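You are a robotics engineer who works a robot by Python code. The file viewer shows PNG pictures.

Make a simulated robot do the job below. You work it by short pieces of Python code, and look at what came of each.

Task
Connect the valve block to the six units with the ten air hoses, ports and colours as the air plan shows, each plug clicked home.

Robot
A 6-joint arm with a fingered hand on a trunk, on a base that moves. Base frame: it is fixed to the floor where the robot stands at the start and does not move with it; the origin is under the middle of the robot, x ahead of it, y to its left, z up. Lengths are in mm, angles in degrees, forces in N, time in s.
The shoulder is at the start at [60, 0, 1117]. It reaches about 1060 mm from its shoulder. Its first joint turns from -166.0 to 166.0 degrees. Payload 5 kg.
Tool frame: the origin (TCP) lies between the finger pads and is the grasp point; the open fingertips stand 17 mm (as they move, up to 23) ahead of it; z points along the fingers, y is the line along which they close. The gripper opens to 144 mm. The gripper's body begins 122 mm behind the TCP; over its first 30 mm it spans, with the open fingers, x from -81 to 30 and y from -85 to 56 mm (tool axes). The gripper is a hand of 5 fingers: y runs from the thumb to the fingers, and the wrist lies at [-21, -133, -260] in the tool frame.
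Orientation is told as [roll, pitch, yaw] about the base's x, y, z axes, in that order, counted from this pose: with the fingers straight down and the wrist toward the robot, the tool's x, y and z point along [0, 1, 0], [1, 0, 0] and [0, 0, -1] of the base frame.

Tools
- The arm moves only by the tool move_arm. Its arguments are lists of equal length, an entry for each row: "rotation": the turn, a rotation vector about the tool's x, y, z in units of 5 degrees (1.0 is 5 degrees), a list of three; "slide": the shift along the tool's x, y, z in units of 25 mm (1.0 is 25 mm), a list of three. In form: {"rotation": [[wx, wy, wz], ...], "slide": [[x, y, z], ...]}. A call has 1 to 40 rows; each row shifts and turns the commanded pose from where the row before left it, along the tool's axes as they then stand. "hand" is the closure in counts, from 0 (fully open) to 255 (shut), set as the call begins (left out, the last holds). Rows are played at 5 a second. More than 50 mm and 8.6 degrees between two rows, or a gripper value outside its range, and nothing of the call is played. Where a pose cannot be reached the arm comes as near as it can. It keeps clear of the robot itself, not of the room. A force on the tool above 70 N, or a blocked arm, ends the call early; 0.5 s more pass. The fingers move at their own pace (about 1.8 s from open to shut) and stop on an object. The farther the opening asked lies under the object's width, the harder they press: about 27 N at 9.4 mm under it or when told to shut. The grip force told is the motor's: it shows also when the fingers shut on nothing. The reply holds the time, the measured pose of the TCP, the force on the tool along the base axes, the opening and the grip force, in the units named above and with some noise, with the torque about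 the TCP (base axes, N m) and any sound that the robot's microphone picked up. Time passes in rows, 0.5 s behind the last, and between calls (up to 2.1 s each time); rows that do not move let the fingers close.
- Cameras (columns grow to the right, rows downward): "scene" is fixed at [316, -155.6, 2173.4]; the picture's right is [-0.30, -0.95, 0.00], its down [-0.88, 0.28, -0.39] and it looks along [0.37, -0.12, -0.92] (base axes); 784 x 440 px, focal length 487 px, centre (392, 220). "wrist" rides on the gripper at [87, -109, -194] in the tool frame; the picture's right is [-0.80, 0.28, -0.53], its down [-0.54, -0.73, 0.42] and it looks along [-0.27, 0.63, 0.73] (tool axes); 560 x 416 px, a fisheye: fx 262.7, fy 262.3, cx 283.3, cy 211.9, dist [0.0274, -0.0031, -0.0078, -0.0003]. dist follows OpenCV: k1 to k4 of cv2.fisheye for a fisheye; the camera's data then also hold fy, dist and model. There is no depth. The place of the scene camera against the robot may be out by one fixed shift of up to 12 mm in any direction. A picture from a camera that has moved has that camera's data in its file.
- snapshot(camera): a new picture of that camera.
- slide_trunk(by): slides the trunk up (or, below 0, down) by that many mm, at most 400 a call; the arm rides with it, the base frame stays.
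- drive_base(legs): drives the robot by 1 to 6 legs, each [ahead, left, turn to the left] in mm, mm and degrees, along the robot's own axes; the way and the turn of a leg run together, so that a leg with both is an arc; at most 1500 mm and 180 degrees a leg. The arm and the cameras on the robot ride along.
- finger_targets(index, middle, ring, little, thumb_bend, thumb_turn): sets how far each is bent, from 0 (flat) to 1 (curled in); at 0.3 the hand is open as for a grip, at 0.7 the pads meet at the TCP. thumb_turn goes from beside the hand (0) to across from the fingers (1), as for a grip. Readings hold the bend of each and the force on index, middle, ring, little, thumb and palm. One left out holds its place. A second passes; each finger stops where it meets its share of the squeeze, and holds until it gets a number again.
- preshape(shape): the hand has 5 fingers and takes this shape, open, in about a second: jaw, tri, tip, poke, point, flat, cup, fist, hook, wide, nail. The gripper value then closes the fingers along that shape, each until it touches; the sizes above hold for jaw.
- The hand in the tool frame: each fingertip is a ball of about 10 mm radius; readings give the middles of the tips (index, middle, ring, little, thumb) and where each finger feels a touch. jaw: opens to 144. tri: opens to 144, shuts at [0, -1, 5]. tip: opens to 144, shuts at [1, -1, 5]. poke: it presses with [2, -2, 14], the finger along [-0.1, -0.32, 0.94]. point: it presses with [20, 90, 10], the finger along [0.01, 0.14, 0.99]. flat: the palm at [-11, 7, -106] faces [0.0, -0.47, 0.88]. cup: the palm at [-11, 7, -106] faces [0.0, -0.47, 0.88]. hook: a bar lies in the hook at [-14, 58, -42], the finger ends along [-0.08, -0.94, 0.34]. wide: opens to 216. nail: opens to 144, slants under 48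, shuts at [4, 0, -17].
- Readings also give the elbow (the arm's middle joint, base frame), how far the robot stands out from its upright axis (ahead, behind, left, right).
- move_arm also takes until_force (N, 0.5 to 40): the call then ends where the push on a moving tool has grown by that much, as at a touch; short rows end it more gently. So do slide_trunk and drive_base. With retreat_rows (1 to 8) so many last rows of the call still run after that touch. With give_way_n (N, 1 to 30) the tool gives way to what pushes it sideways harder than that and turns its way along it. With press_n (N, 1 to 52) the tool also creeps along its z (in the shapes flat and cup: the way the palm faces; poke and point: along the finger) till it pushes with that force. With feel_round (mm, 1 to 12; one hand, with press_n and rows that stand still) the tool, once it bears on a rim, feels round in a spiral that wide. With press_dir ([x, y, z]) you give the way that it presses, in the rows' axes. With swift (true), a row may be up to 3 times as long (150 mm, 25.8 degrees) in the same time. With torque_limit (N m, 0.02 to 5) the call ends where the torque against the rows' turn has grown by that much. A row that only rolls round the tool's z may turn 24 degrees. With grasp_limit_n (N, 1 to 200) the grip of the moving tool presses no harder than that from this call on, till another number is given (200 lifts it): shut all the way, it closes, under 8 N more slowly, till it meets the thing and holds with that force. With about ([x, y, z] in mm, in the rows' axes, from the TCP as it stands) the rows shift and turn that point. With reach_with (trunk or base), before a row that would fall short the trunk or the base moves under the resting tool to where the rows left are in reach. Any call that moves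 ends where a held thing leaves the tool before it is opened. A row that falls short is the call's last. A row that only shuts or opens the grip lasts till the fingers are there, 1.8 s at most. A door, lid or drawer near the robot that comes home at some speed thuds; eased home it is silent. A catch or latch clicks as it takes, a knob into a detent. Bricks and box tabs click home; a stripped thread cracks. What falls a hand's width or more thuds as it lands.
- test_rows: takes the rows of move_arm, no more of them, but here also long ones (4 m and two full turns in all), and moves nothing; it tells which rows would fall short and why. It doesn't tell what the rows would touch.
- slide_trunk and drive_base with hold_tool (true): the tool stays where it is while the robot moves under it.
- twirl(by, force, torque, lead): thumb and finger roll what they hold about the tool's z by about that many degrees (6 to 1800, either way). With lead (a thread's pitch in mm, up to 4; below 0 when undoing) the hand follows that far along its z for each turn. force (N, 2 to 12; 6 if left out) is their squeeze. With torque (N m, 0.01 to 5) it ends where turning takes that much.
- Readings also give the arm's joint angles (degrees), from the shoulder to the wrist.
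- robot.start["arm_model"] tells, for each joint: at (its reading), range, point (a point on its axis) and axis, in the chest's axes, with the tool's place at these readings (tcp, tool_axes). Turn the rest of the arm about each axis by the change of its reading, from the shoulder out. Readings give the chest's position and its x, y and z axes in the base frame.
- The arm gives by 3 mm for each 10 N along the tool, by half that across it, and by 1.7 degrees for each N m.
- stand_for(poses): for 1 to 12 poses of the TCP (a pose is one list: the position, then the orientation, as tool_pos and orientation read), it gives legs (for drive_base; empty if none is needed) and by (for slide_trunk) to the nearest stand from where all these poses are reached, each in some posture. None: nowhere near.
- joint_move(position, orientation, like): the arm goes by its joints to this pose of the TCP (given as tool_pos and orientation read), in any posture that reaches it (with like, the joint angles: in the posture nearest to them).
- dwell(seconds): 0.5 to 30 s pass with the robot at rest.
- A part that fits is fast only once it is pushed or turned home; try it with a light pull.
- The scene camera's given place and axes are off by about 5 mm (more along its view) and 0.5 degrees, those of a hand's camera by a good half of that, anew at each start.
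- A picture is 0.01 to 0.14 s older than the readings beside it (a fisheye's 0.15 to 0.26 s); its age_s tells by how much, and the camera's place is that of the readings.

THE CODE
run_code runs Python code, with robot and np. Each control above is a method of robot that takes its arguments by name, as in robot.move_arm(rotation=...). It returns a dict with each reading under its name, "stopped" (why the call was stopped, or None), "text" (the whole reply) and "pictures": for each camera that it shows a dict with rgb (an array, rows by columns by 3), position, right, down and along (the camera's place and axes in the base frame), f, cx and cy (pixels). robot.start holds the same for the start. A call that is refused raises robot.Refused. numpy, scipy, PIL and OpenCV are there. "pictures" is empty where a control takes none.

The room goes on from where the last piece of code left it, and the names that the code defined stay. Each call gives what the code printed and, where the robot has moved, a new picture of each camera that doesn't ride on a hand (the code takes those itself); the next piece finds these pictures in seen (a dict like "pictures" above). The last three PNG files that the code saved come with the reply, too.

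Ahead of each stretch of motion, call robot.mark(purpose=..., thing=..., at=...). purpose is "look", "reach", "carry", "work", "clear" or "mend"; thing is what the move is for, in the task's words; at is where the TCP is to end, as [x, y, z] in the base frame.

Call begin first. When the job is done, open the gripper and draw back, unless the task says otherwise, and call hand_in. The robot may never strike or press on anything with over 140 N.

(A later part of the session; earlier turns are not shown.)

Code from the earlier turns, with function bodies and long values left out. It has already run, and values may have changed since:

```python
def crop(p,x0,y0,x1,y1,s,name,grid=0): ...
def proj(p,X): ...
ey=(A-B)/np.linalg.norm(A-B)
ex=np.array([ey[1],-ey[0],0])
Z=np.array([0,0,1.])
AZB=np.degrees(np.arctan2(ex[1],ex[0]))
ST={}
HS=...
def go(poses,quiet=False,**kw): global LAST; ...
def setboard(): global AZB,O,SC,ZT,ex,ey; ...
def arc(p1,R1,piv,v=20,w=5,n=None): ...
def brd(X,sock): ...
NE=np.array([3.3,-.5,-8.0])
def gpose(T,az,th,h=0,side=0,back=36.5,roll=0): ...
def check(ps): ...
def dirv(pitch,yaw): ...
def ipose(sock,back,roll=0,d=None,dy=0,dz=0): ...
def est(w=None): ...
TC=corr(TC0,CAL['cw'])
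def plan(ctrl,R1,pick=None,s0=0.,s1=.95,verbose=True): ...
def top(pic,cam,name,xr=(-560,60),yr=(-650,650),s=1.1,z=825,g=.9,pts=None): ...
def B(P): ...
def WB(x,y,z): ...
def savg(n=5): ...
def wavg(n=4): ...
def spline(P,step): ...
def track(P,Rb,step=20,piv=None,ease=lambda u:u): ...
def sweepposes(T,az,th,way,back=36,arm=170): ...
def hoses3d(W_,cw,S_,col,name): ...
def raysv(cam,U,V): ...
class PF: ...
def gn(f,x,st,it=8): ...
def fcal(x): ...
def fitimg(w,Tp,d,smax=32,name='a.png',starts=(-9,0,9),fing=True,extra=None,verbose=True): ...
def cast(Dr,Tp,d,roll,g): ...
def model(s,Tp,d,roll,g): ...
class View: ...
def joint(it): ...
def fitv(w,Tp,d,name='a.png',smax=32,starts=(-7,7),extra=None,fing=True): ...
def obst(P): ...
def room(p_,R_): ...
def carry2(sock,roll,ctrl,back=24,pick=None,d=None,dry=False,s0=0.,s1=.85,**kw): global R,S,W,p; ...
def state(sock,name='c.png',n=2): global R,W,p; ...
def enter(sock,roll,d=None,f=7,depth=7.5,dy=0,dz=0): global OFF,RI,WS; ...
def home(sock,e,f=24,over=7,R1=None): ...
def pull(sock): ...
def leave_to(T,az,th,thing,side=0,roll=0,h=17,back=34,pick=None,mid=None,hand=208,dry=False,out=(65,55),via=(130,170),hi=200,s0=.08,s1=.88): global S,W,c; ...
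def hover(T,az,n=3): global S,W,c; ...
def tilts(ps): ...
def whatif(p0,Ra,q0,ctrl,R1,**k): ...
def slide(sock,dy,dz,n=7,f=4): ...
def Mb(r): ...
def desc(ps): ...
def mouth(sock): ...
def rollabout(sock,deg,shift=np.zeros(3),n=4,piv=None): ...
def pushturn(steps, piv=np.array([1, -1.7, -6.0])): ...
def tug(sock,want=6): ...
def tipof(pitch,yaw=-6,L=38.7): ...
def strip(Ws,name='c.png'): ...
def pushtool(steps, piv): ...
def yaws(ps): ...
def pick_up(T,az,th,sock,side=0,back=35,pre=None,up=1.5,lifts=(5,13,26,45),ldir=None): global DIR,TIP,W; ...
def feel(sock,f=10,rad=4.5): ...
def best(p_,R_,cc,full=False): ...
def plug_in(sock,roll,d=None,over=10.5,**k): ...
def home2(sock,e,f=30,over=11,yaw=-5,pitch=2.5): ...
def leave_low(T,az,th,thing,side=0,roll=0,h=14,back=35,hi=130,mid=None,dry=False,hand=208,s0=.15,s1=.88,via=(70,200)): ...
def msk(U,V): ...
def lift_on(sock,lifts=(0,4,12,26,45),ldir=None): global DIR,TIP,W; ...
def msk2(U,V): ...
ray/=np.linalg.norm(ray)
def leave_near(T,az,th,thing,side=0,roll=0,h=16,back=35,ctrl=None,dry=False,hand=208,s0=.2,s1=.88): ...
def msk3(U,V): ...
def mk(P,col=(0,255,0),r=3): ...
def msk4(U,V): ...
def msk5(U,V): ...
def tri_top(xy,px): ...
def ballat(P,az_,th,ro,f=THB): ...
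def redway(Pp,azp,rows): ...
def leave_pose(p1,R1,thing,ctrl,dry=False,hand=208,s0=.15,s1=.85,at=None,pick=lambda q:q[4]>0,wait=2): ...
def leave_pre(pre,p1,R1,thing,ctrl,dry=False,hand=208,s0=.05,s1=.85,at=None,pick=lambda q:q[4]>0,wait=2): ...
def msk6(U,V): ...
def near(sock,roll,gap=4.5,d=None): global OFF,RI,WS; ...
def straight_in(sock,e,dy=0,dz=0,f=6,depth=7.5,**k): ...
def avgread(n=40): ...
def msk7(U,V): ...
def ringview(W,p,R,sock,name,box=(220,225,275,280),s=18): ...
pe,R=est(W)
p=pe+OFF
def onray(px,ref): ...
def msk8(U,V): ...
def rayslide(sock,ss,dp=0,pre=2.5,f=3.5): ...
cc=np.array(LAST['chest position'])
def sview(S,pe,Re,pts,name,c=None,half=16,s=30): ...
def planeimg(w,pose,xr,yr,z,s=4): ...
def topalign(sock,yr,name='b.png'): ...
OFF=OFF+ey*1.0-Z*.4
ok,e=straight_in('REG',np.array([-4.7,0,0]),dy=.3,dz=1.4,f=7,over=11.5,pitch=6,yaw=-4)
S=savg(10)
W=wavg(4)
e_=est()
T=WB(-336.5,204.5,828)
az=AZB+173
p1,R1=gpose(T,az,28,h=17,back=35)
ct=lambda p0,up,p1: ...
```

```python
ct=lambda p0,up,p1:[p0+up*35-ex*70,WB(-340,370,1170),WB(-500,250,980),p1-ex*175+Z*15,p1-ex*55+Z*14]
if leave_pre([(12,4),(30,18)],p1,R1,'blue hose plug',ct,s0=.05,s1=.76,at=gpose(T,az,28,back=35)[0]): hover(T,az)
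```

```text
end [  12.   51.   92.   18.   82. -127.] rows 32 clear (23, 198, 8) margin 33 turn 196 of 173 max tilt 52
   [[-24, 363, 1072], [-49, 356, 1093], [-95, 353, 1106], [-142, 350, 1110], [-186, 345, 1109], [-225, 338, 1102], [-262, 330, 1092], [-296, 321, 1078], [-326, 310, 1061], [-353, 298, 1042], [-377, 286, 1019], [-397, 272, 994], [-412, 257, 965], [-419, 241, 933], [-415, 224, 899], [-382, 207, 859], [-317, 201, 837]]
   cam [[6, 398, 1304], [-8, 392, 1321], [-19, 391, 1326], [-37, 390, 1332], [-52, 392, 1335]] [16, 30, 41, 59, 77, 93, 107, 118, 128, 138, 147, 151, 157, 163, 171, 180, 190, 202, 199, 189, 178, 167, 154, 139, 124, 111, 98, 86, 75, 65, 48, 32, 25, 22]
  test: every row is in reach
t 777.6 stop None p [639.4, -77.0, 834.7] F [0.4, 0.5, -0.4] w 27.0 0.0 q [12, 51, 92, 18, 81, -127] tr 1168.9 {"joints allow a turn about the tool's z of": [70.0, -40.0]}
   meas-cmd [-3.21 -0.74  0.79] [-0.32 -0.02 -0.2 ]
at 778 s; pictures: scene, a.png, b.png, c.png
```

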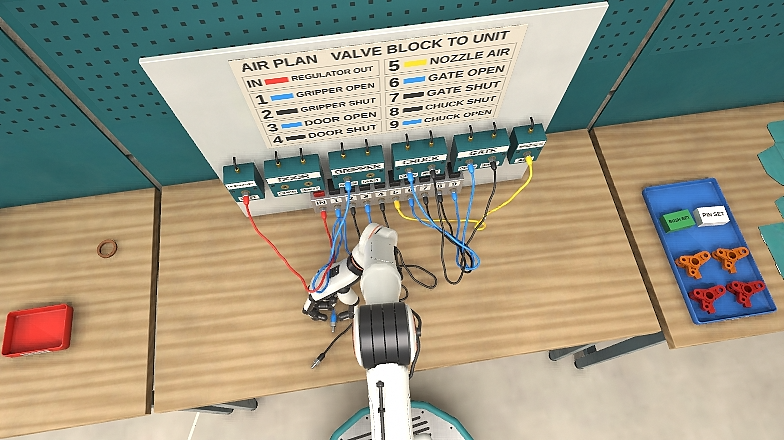

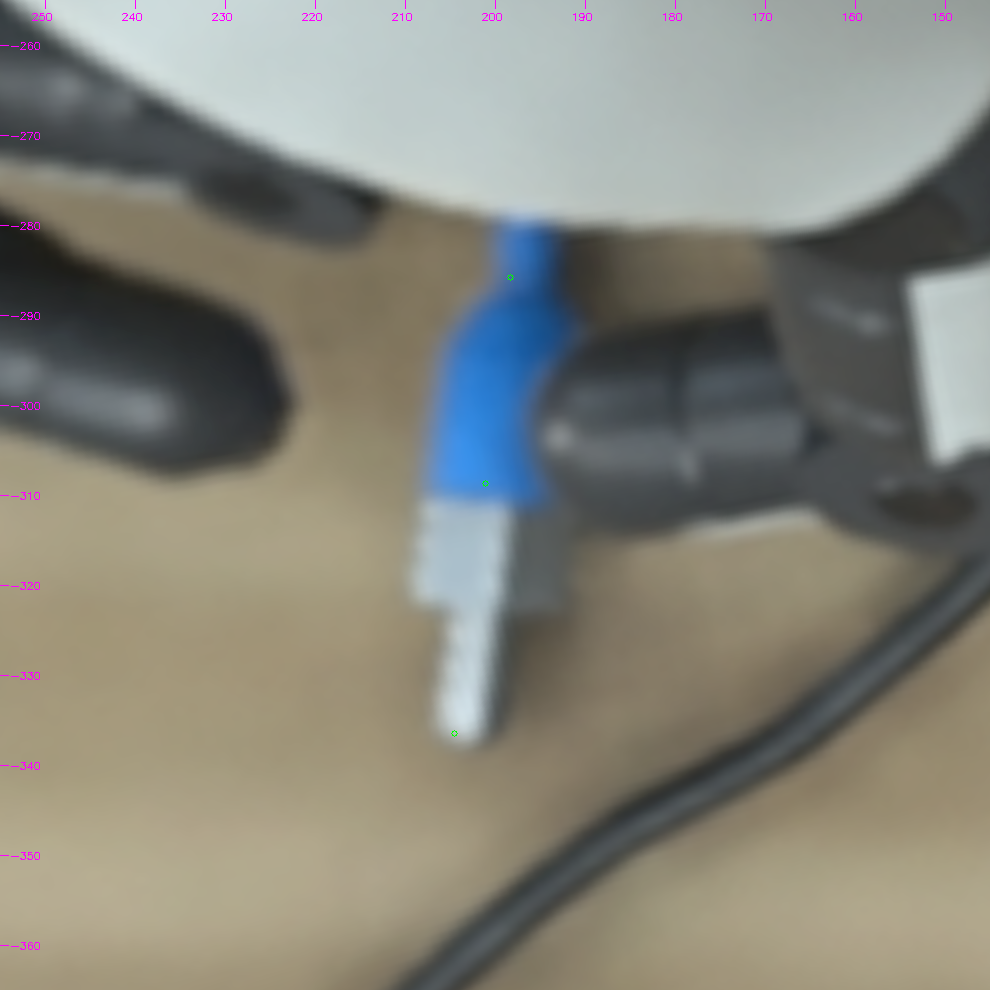

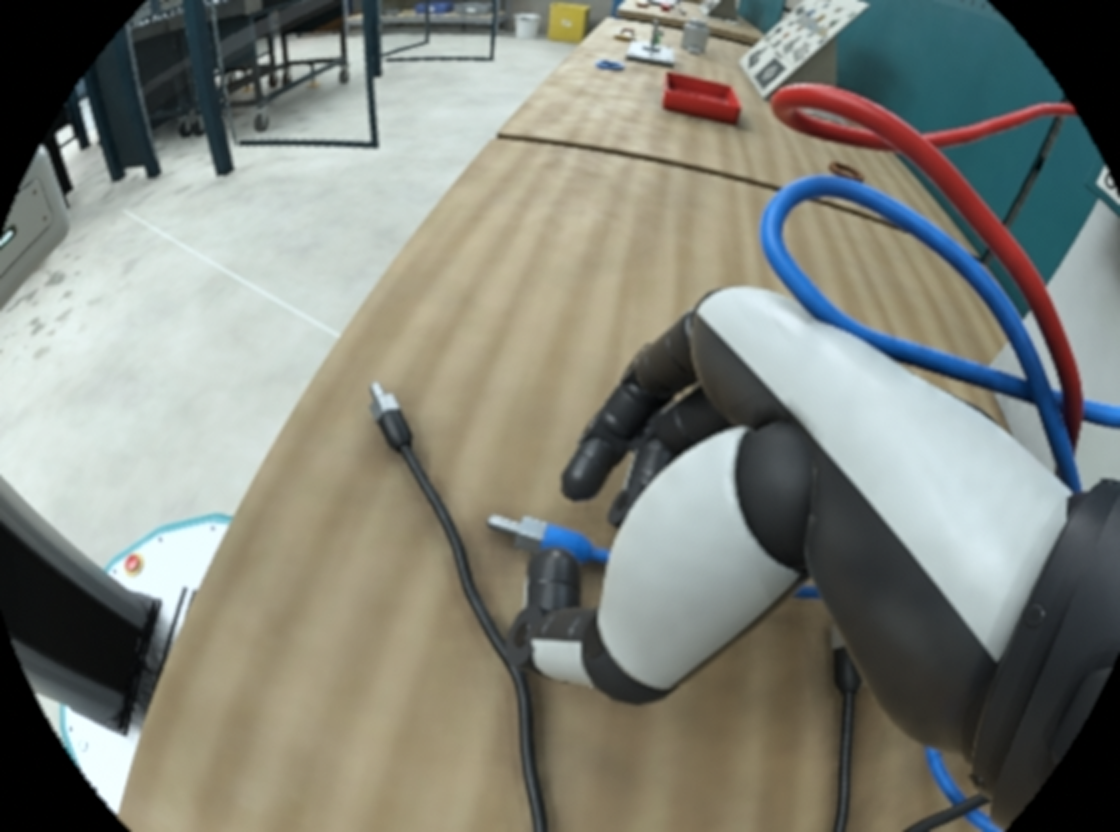

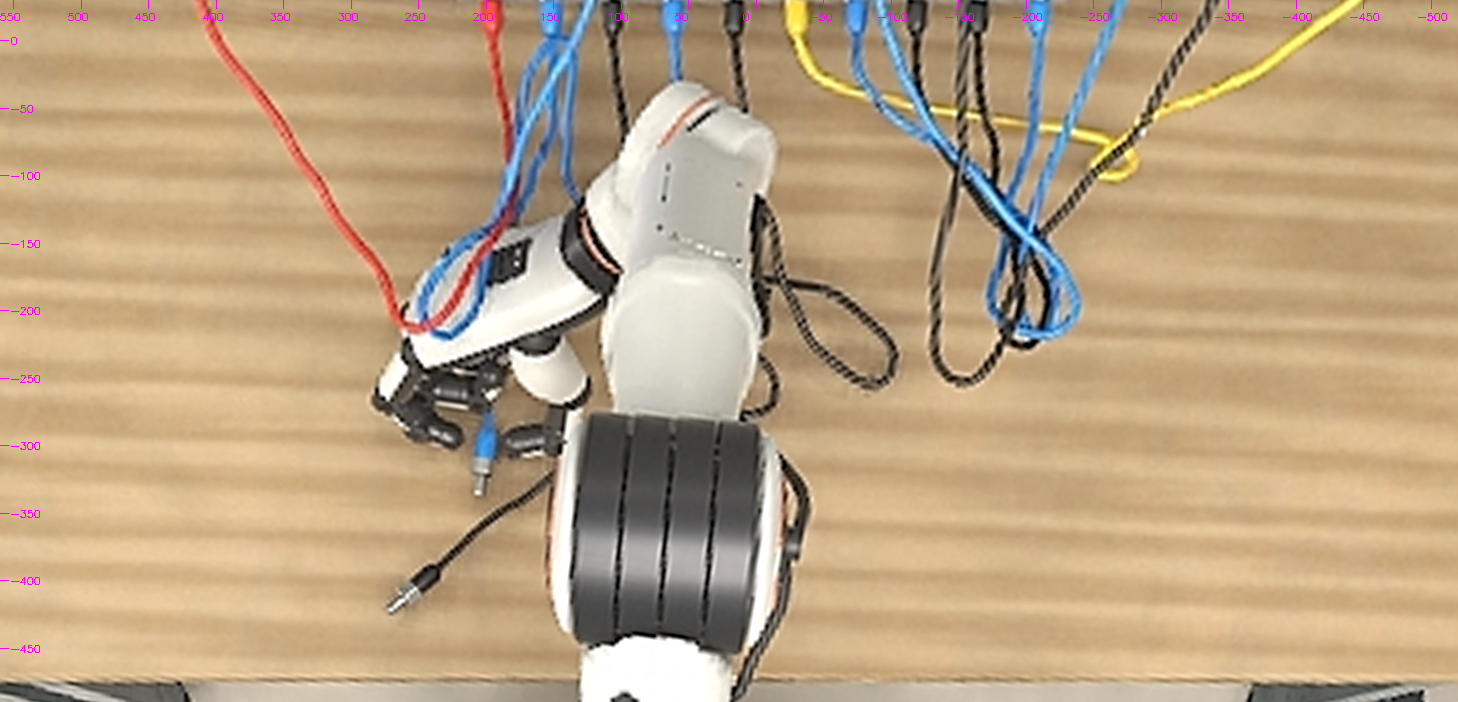

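```python
T=WB(-337.7,202.8,828); az=AZB+174.5
pa,Ra=gpose(T,az,28,4.5,0,35)
pre=arc(pa,Ra,NE,v=7,w=4)
ok=pick_up(T,az,28,'DO',side=0,back=35,pre=pre,ldir=-ex*1.1,lifts=(4,11,23,40)); print(ok)
```

```text
touch h -0.0 [1.2, -0.3, 1.5] [[-3.9, 17.0, -7.1], None, None, None, None] True
shut 10.2 5.2 [[3.7, 14.4, -14.5], [2.2, -20.4, -18.2]] [[2.1, 5.5, -10.8], None, None, None, [-0.6, -11.1, -13.0]]
DOUBTFUL GRIP
False
at 781 s; pictures: scene, b.png
```

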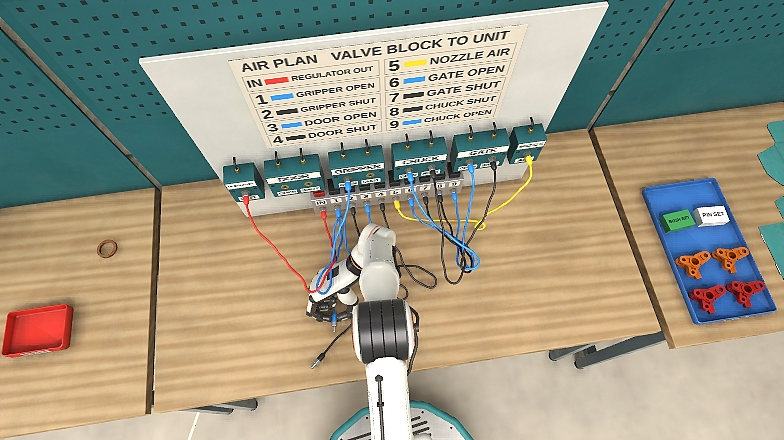

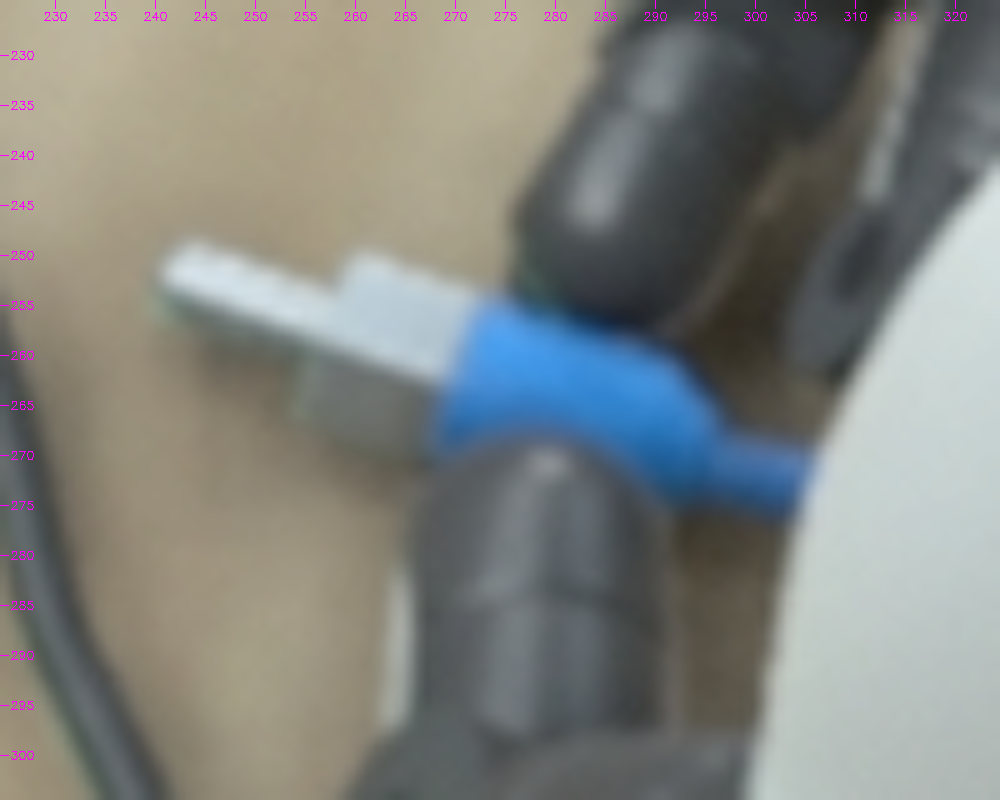

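```python
lift_on('DO',lifts=(0,1,4,11,23,40),ldir=-ex*1.1+ey*.2)
S=savg(4); top(S,SC,'b.png',(-500,30),(-250,420),1.9)
```

```text
t 782.9 stop None p [599.8, -61.7, 857.2] F [-0.5, 0.2, -0.5] w 5.0 11.8 q [11, 44, 102, 20, 79, -129] tr 1168.8 {'touch': [[6.6, 5.0, -9.2], None, None, None, [6.7, -9.7, -9.1]], "joints allow a turn about the tool's z of": [70.0, -40.0]}
   meas-cmd [-0.32  1.32  0.05] [-0.15 -0.24 -0.18]
[[4.9, 11.8, -15.0], [2.9, -16.9, -17.2]] [13.3, 0.1, 0.1, 0.0, 13.4, 0.0] [[6.6, 5.0, -9.2], None, None, None, [6.7, -9.7, -9.1]]
  rms 11.52 tip [ 42.9 -11.3 -10.9] pitch 2.0 yaw -9.7 pinch at 40.1
  rms 11.55 tip [41.7 -8.3 -5.9] pitch 9.3 yaw -5.6 pinch at 39.3
  rms 11.56 tip [42.2 -9.2 -7.8] pitch 7.1 yaw -6.9 pinch at 39.5
[42.38 -9.81 -8.49] [ 0.99 -0.13  0.1 ]
at 783 s; pictures: scene, c.png, a.png, b.png
```

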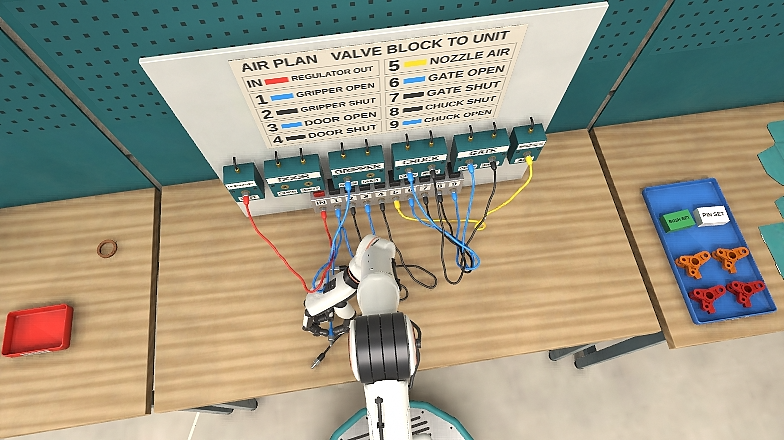

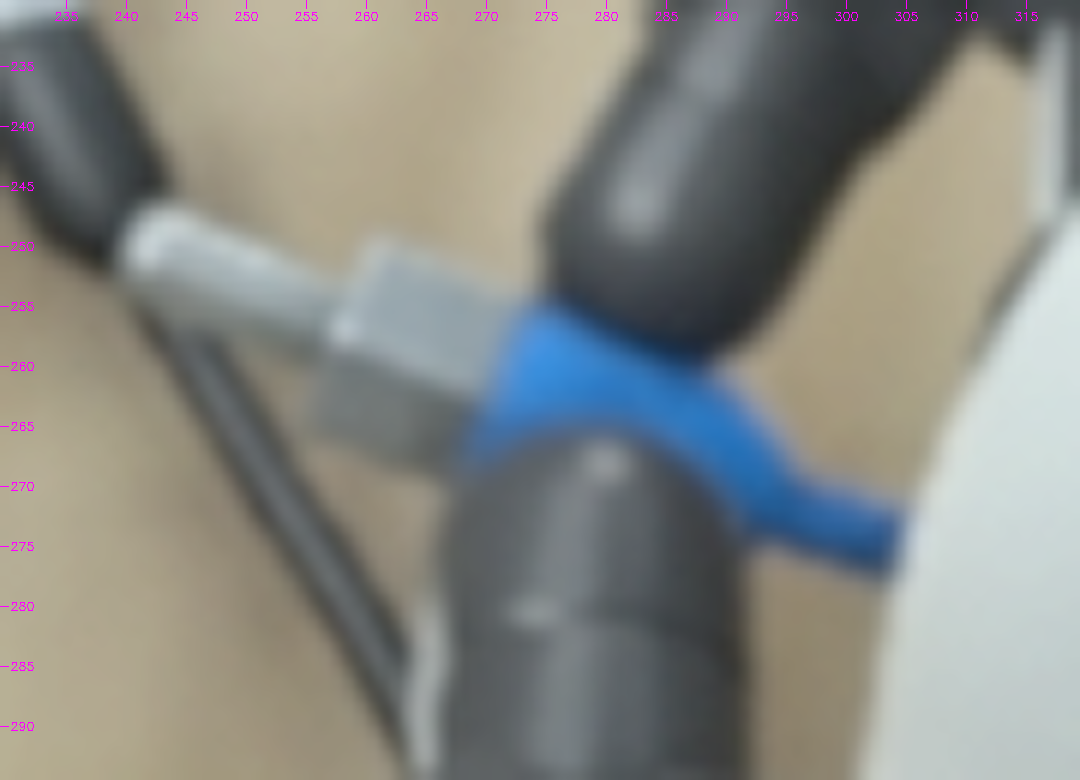

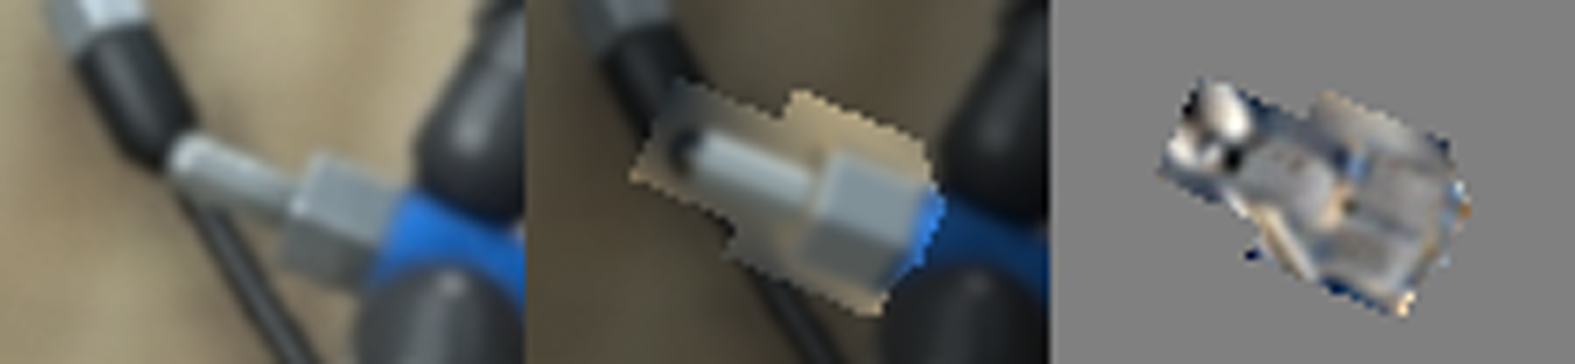

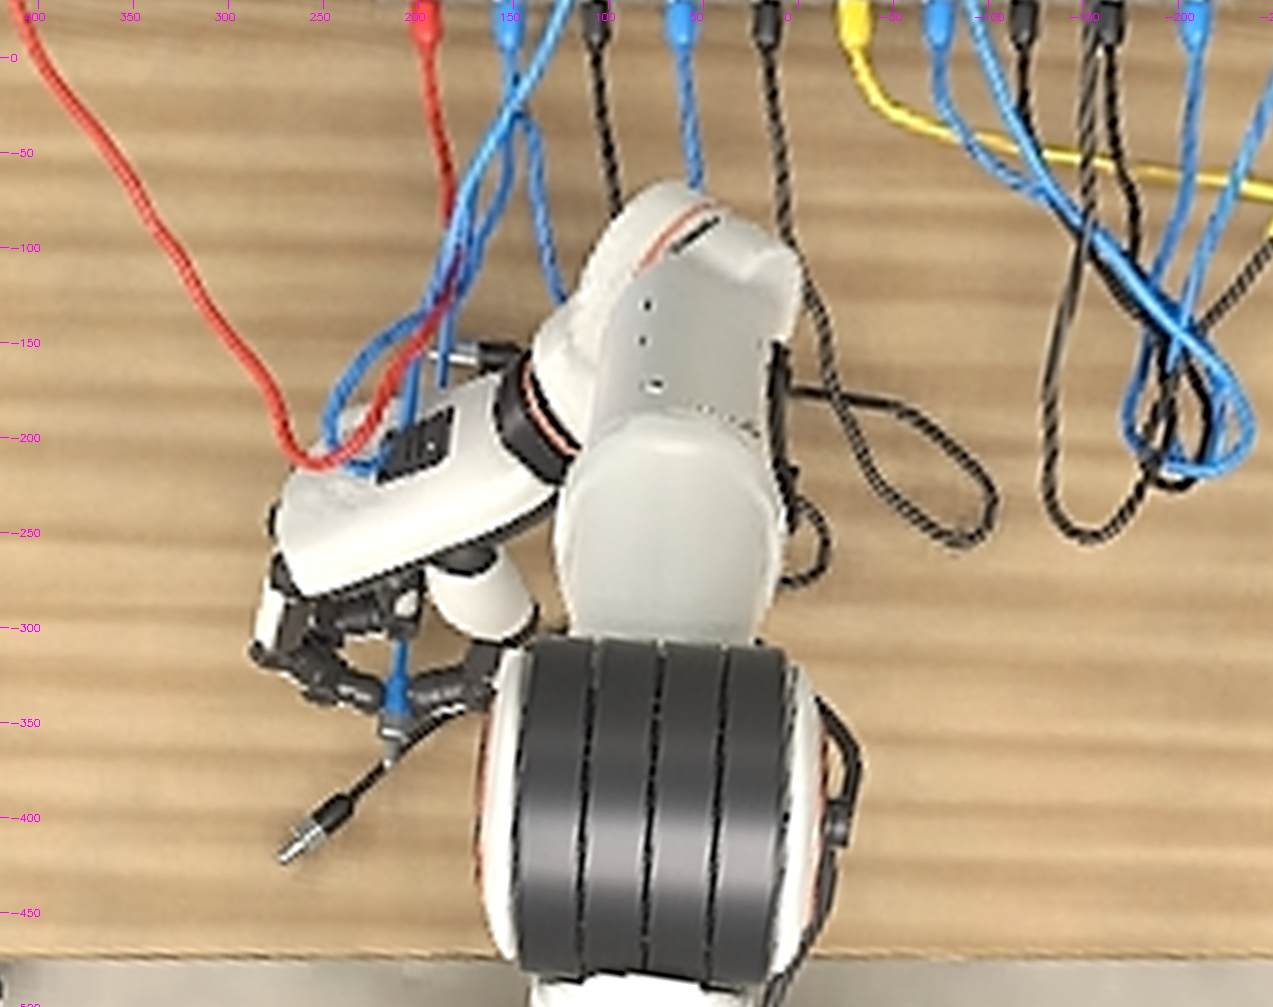

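```python
TIP=np.array([38,-2.7,1.8]); DIR=dirv(16.5,0); d=dirv(15,0)
pE,RE=ipose('DO',24,15,d); p0=ST['p'].copy()
pl=plan([WB(-460,235,865),WB(-450,400,960),WB(-300,440,1160),WB(-170,300,1150),pE-ex*50+Z*10,pE],RE,s0=0.03,s1=.85,pick=lambda q:q[4]>0)
ps=pl[0][1]; print(len(ps),[B(a).round().astype(int).tolist() for a,b in ps[::2]]); print([B(a+b@HS[3,:3]).round().astype(int).tolist() for a,b in ps[::3]]); print(best(*ipose('DO',-27,15,d),cc,True),room(*ipose('DO',-24,15,d)))
if check(ps):
    k=int(len(ps)*.56); r=go(ps[:k],hand=255); print(np.array(r['fingertips'])[[0,4]].tolist(),r['finger forces'],B(ST['p']))
    S=savg(6); top(S,SC,'a.png',(-500,30),(-150,520),1.9); W=wavg(4); crop(W,0,0,560,416,2,'b.png')
    T2,D2=fitv(W,TIP,DIR,starts=(-7,7),name='c.png'); print(T2,D2)
```

```text
end [-13.  39.  69. -51.  84. 103.] rows 31 clear (46, 0, 8) margin 41 turn 199 of 173 max tilt 49
31 [[-361, 212, 859], [-400, 245, 879], [-410, 284, 913], [-401, 315, 950], [-384, 336, 984], [-363, 348, 1013], [-340, 355, 1037], [-315, 357, 1057], [-290, 355, 1074], [-263, 349, 1088], [-236, 340, 1097], [-207, 328, 1103], [-177, 313, 1103], [-144, 295, 1097], [-100, 274, 1078], [-61, 265, 1061]]
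[[-274, 153, 991], [-296, 235, 1018], [-289, 304, 1076], [-272, 331, 1133], [-256, 334, 1182], [-242, 326, 1221], [-232, 315, 1250], [-221, 304, 1267], [-207, 296, 1268], [-183, 290, 1249], [-123, 275, 1218]]
[-12.0, 48.0, 53.0, -53.0, 91.0, 96.0] [12. 96. 84. 61. 31. 64.  5. 74. 68. 25. 18.  3. 10.]
  test: every row is in reach
t 787.2 stop None p [679.1, 76.4, 1073.3] F [0.0, -0.4, -0.3] w 4.1 12.2 q [-17, 23, 90, -24, 81, 16] tr 1168.4 {'touch': [[3.4, 5.1, -10.4], None, None, None, [2.8, -8.2, -9.4]], "joints allow a turn about the tool's z of": [70.0, -140.0]}
   meas-cmd [ 1.05  2.42 -0.83] [ 0.1  -0.16  0.45]
[[4.9, 10.9, -14.6], [3.0, -17.2, -18.1]] [19.6, 0.1, 0.1, 0.0, 19.5, 0.0] [-289.95  354.68 1074.13]
  rms 5.09 tip [38.7 -3.8 -0.7] pitch 16.4 yaw 1.6 pinch at 37.7
  rms 5.11 tip [38.6 -3.6 -0.5] pitch 16.2 yaw 1.6 pinch at 37.7
  rms 5.25 tip [36.6 -1.6  2.8] pitch 22.2 yaw 4.8 pinch at 37.5
[38.58 -3.68 -0.53] [0.96 0.03 0.28]
at 787 s; pictures: scene, a.png, b.png, c.png
```

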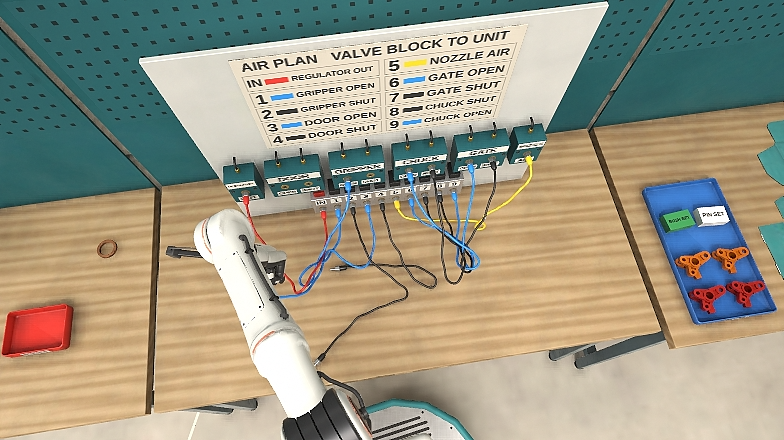

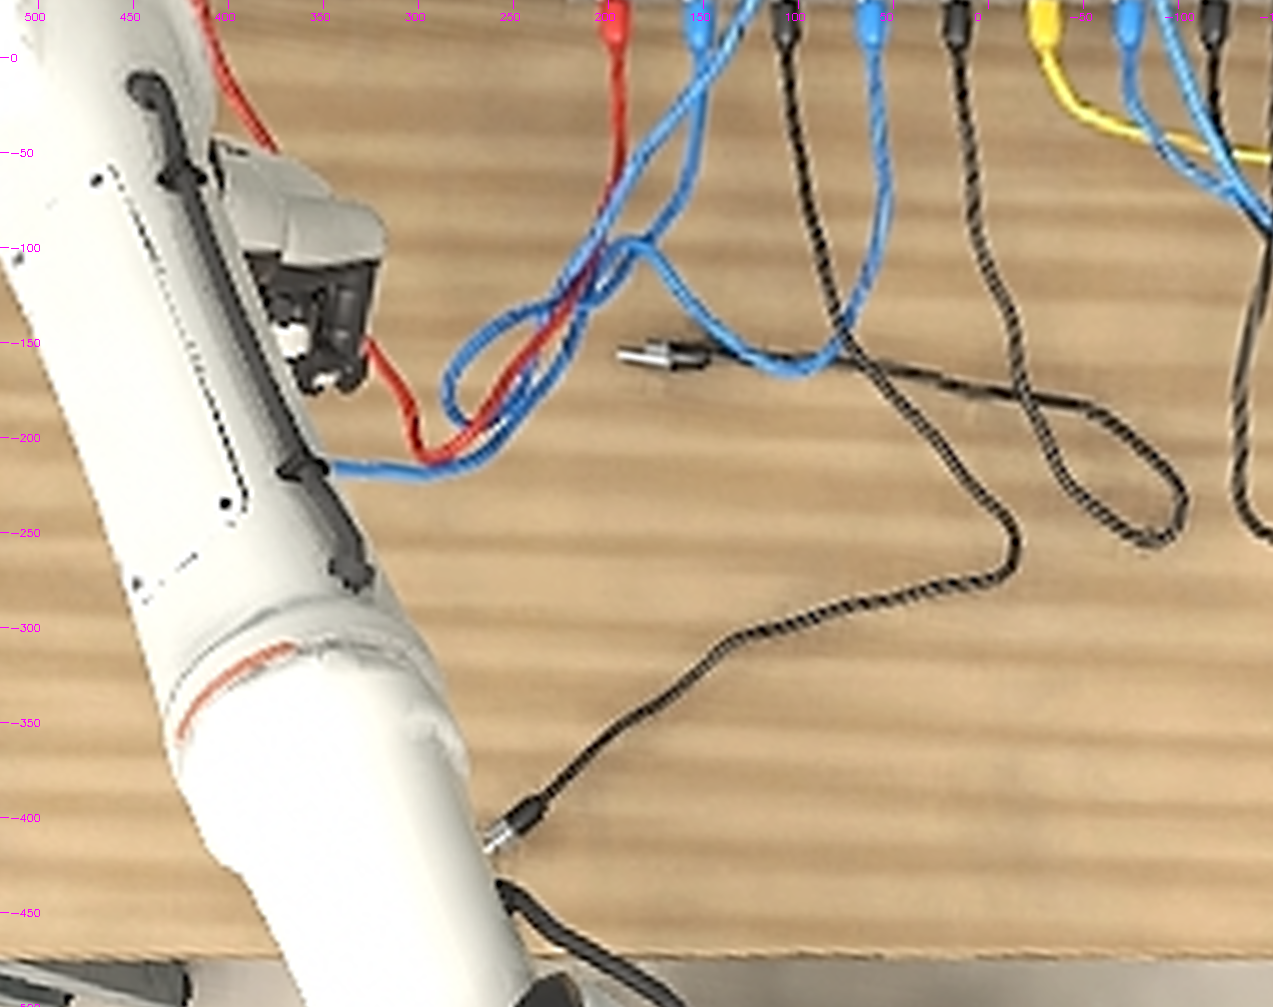

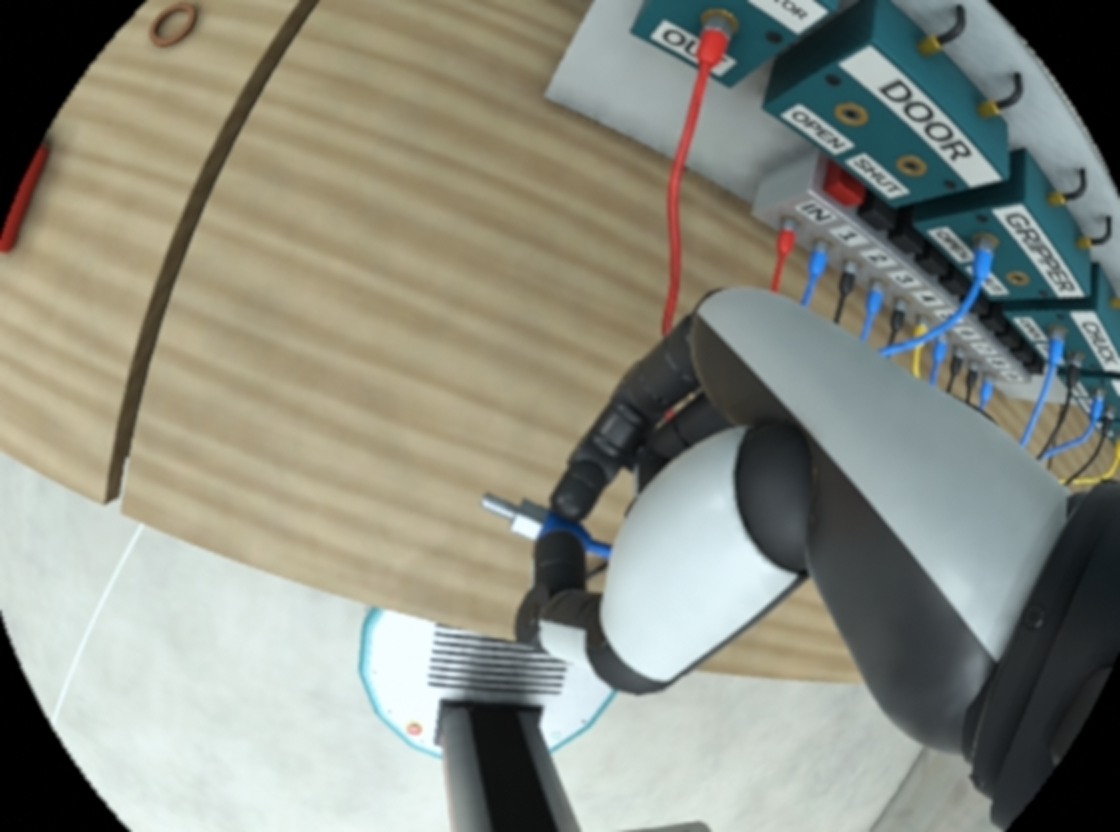

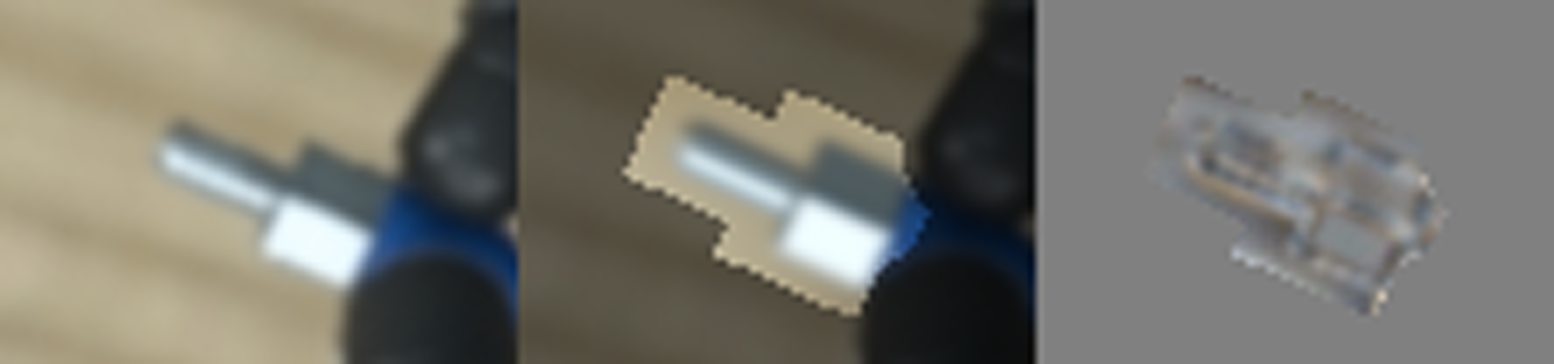

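```python
TIP=T2+1.2*ray; DIR=dirv(16,1); d=dirv(15,.5); T1,D1=TIP.copy(),DIR.copy()
ct=lambda p0,p1:[WB(-235,350,1125),WB(-150,290,1125),p1-ex*45+Z*8]
carry2('DO',12,ct,pick=lambda q:q[4]>0,d=d,hand=255,s1=.8)
print(brd(p+R@TIP,'DO'), p-est(W)[0])
T2,D2=fitv(W,TIP,DIR,starts=(-6,6)); print(T2,D2)
for t in (T1,T2): print(brd(p+R@t,'DO'),proj(TC,t))
```

```text
end [-14.  40.  68. -55.  86. 103.] rows 15 clear (51, 198, 11) margin 58 turn 83 of 85 max tilt 36
  home [-13.  49.  53. -56.  92.  96.] True [[-282, 354, 1081], [-251, 344, 1099], [-220, 331, 1107], [-192, 316, 1108], [-164, 301, 1104], [-136, 286, 1094], [-99, 271, 1075], [-61, 264, 1060]]
  test: every row is in reach
t 791.6 stop None p [892.8, -48.9, 1057.5] F [-0.6, 0.2, 0.2] w 4.0 12.2 q [-14, 40, 68, -55, 87, 102] tr 1168.4 {'touch': [[5.5, 4.6, -10.2], None, None, None, [3.8, -9.1, -9.4]], "joints allow a turn about the tool's z of": [40.0, -230.0]}
   meas-cmd [ 2.29  0.62 -2.55] [-0.14  0.42  0.47]
[[4.9, 10.9, -14.6], [4.1, -16.7, -17.8]] [11.8, 0.0, 0.0, 0.0, 12.3, 0.0]
pnp 2 [-0.06  2.63  0.32 -0.04 -0.   -0.03] rms 0.11
[-22.56   3.38  -1.8 ] [-0.06  2.63  0.32]
  rms 4.80 tip [38.5 -2.8  2. ] pitch 16.3 yaw 1.3 pinch at 37.7
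  rms 4.81 tip [38.8 -3.4  1.1] pitch 16.2 yaw 1.2 pinch at 37.8
  rms 4.83 tip [38.7 -3.1  1.5] pitch 15.8 yaw 1.1 pinch at 37.7
[38.66 -3.08  1.57] [0.96 0.02 0.28]
[-22.56   3.38  -1.8 ] [240.05 248.16]
[-21.97   3.55  -2.75] [239.23 248.34]
at 792 s; pictures: scene, b.png, c.png, a.png
```

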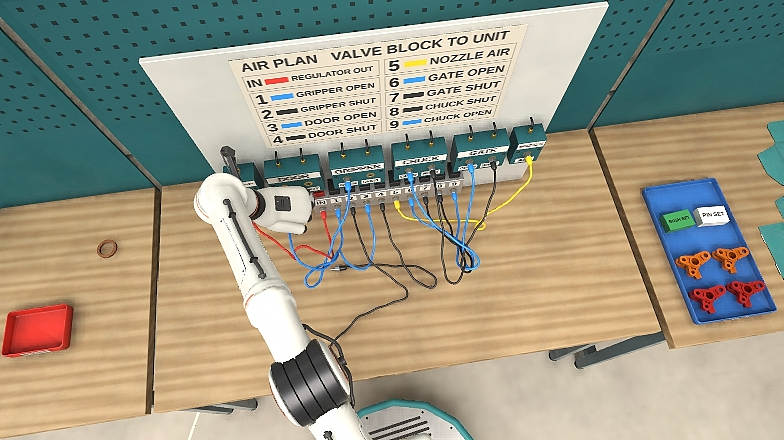

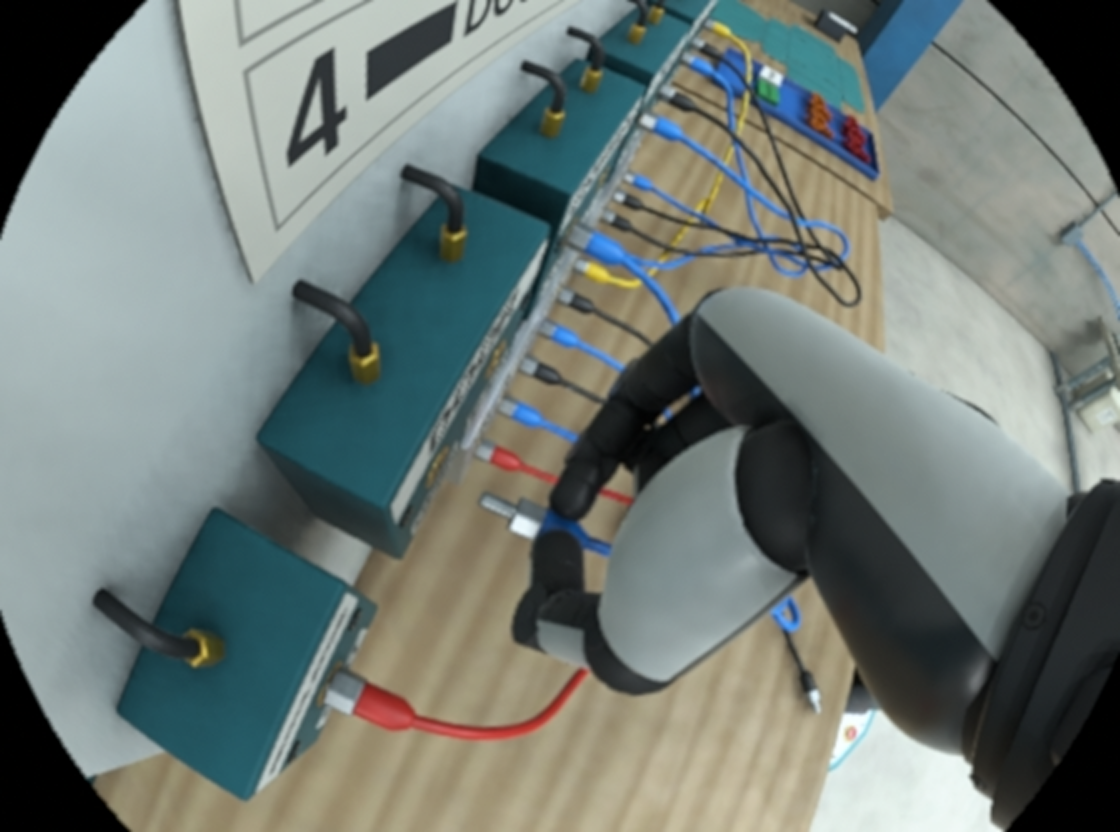

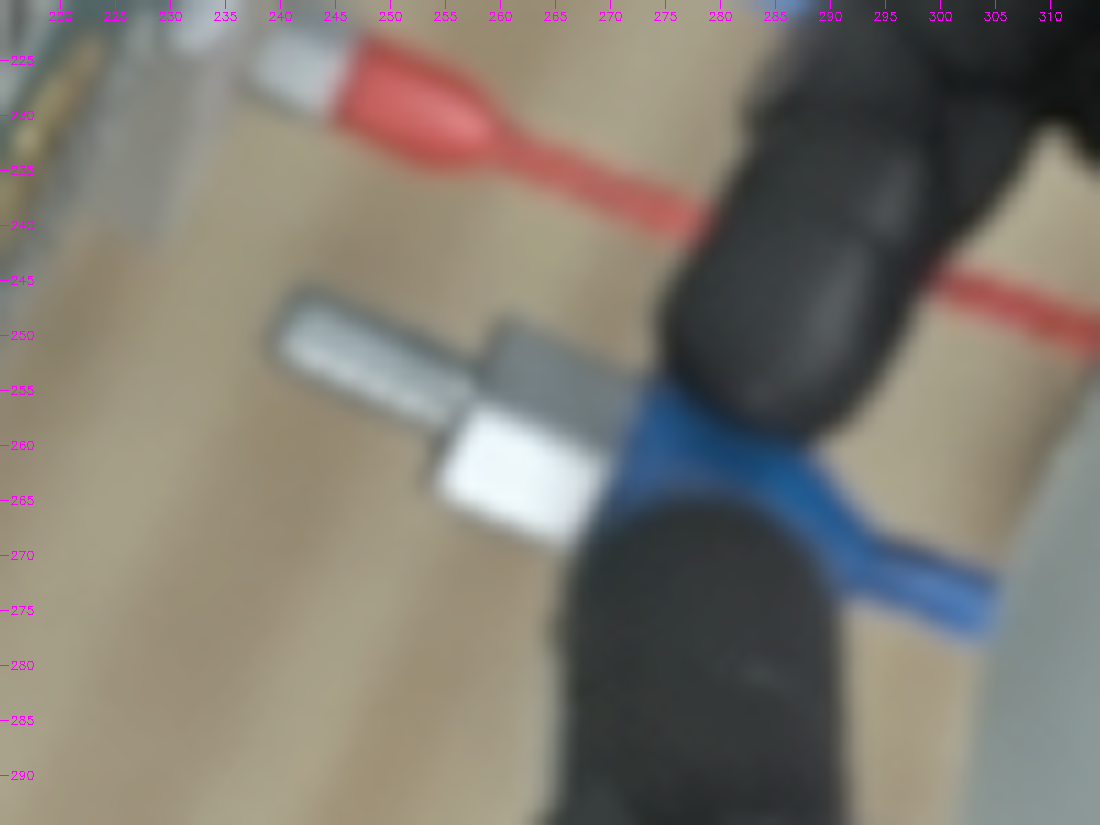

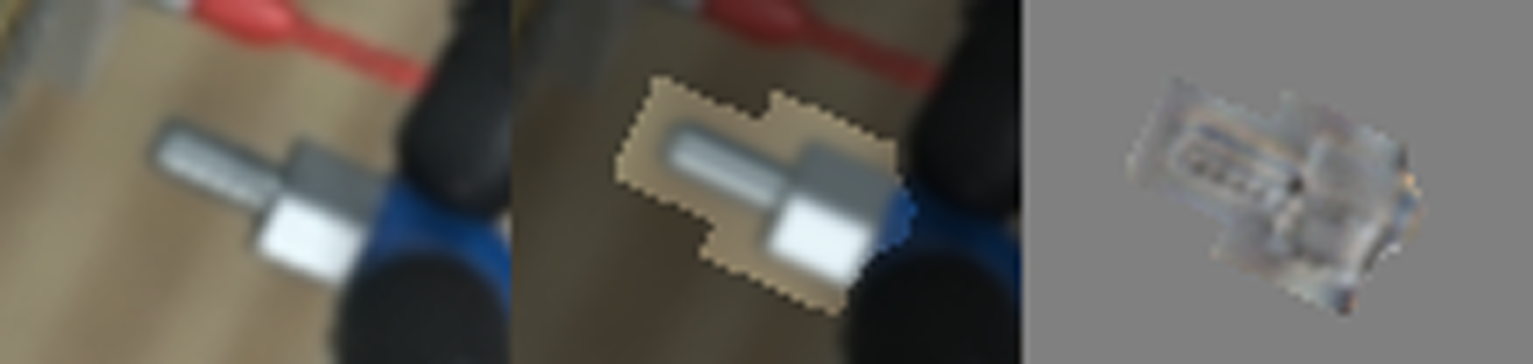

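```python
TIP=T2-.7*ray; DIR=dirv(15.5,1)
e=near('DO',12); topalign('DO',(155,315)); ringview(W,p,R,'DO','a.png')
```

```text
tip [-5.54  0.51  0.66] F [-1.2 -0.3 -0.4] grip 4.0 11.8 [[4.9, 10.9, -14.6], [4.1, -16.7, -17.8]] heard None shift [1.  0.3]
socket px [233.59 245.3 ] axis at tip [239.41 248.03] tip px [239.22 248.34]
  DO [-1.6 -4. ] 0.65;  DS [-2.  -2.9] 0.62;  GrS [-1.8 -1. ] 0.53;
3 [303.58 166.25] [303.29 166.98]
15 [303.6  166.32] [303.22 166.79]
30 [303.49 166.7 ] [303.03 166.97]
at 793 s; pictures: scene, c.png, b.png, a.png
```

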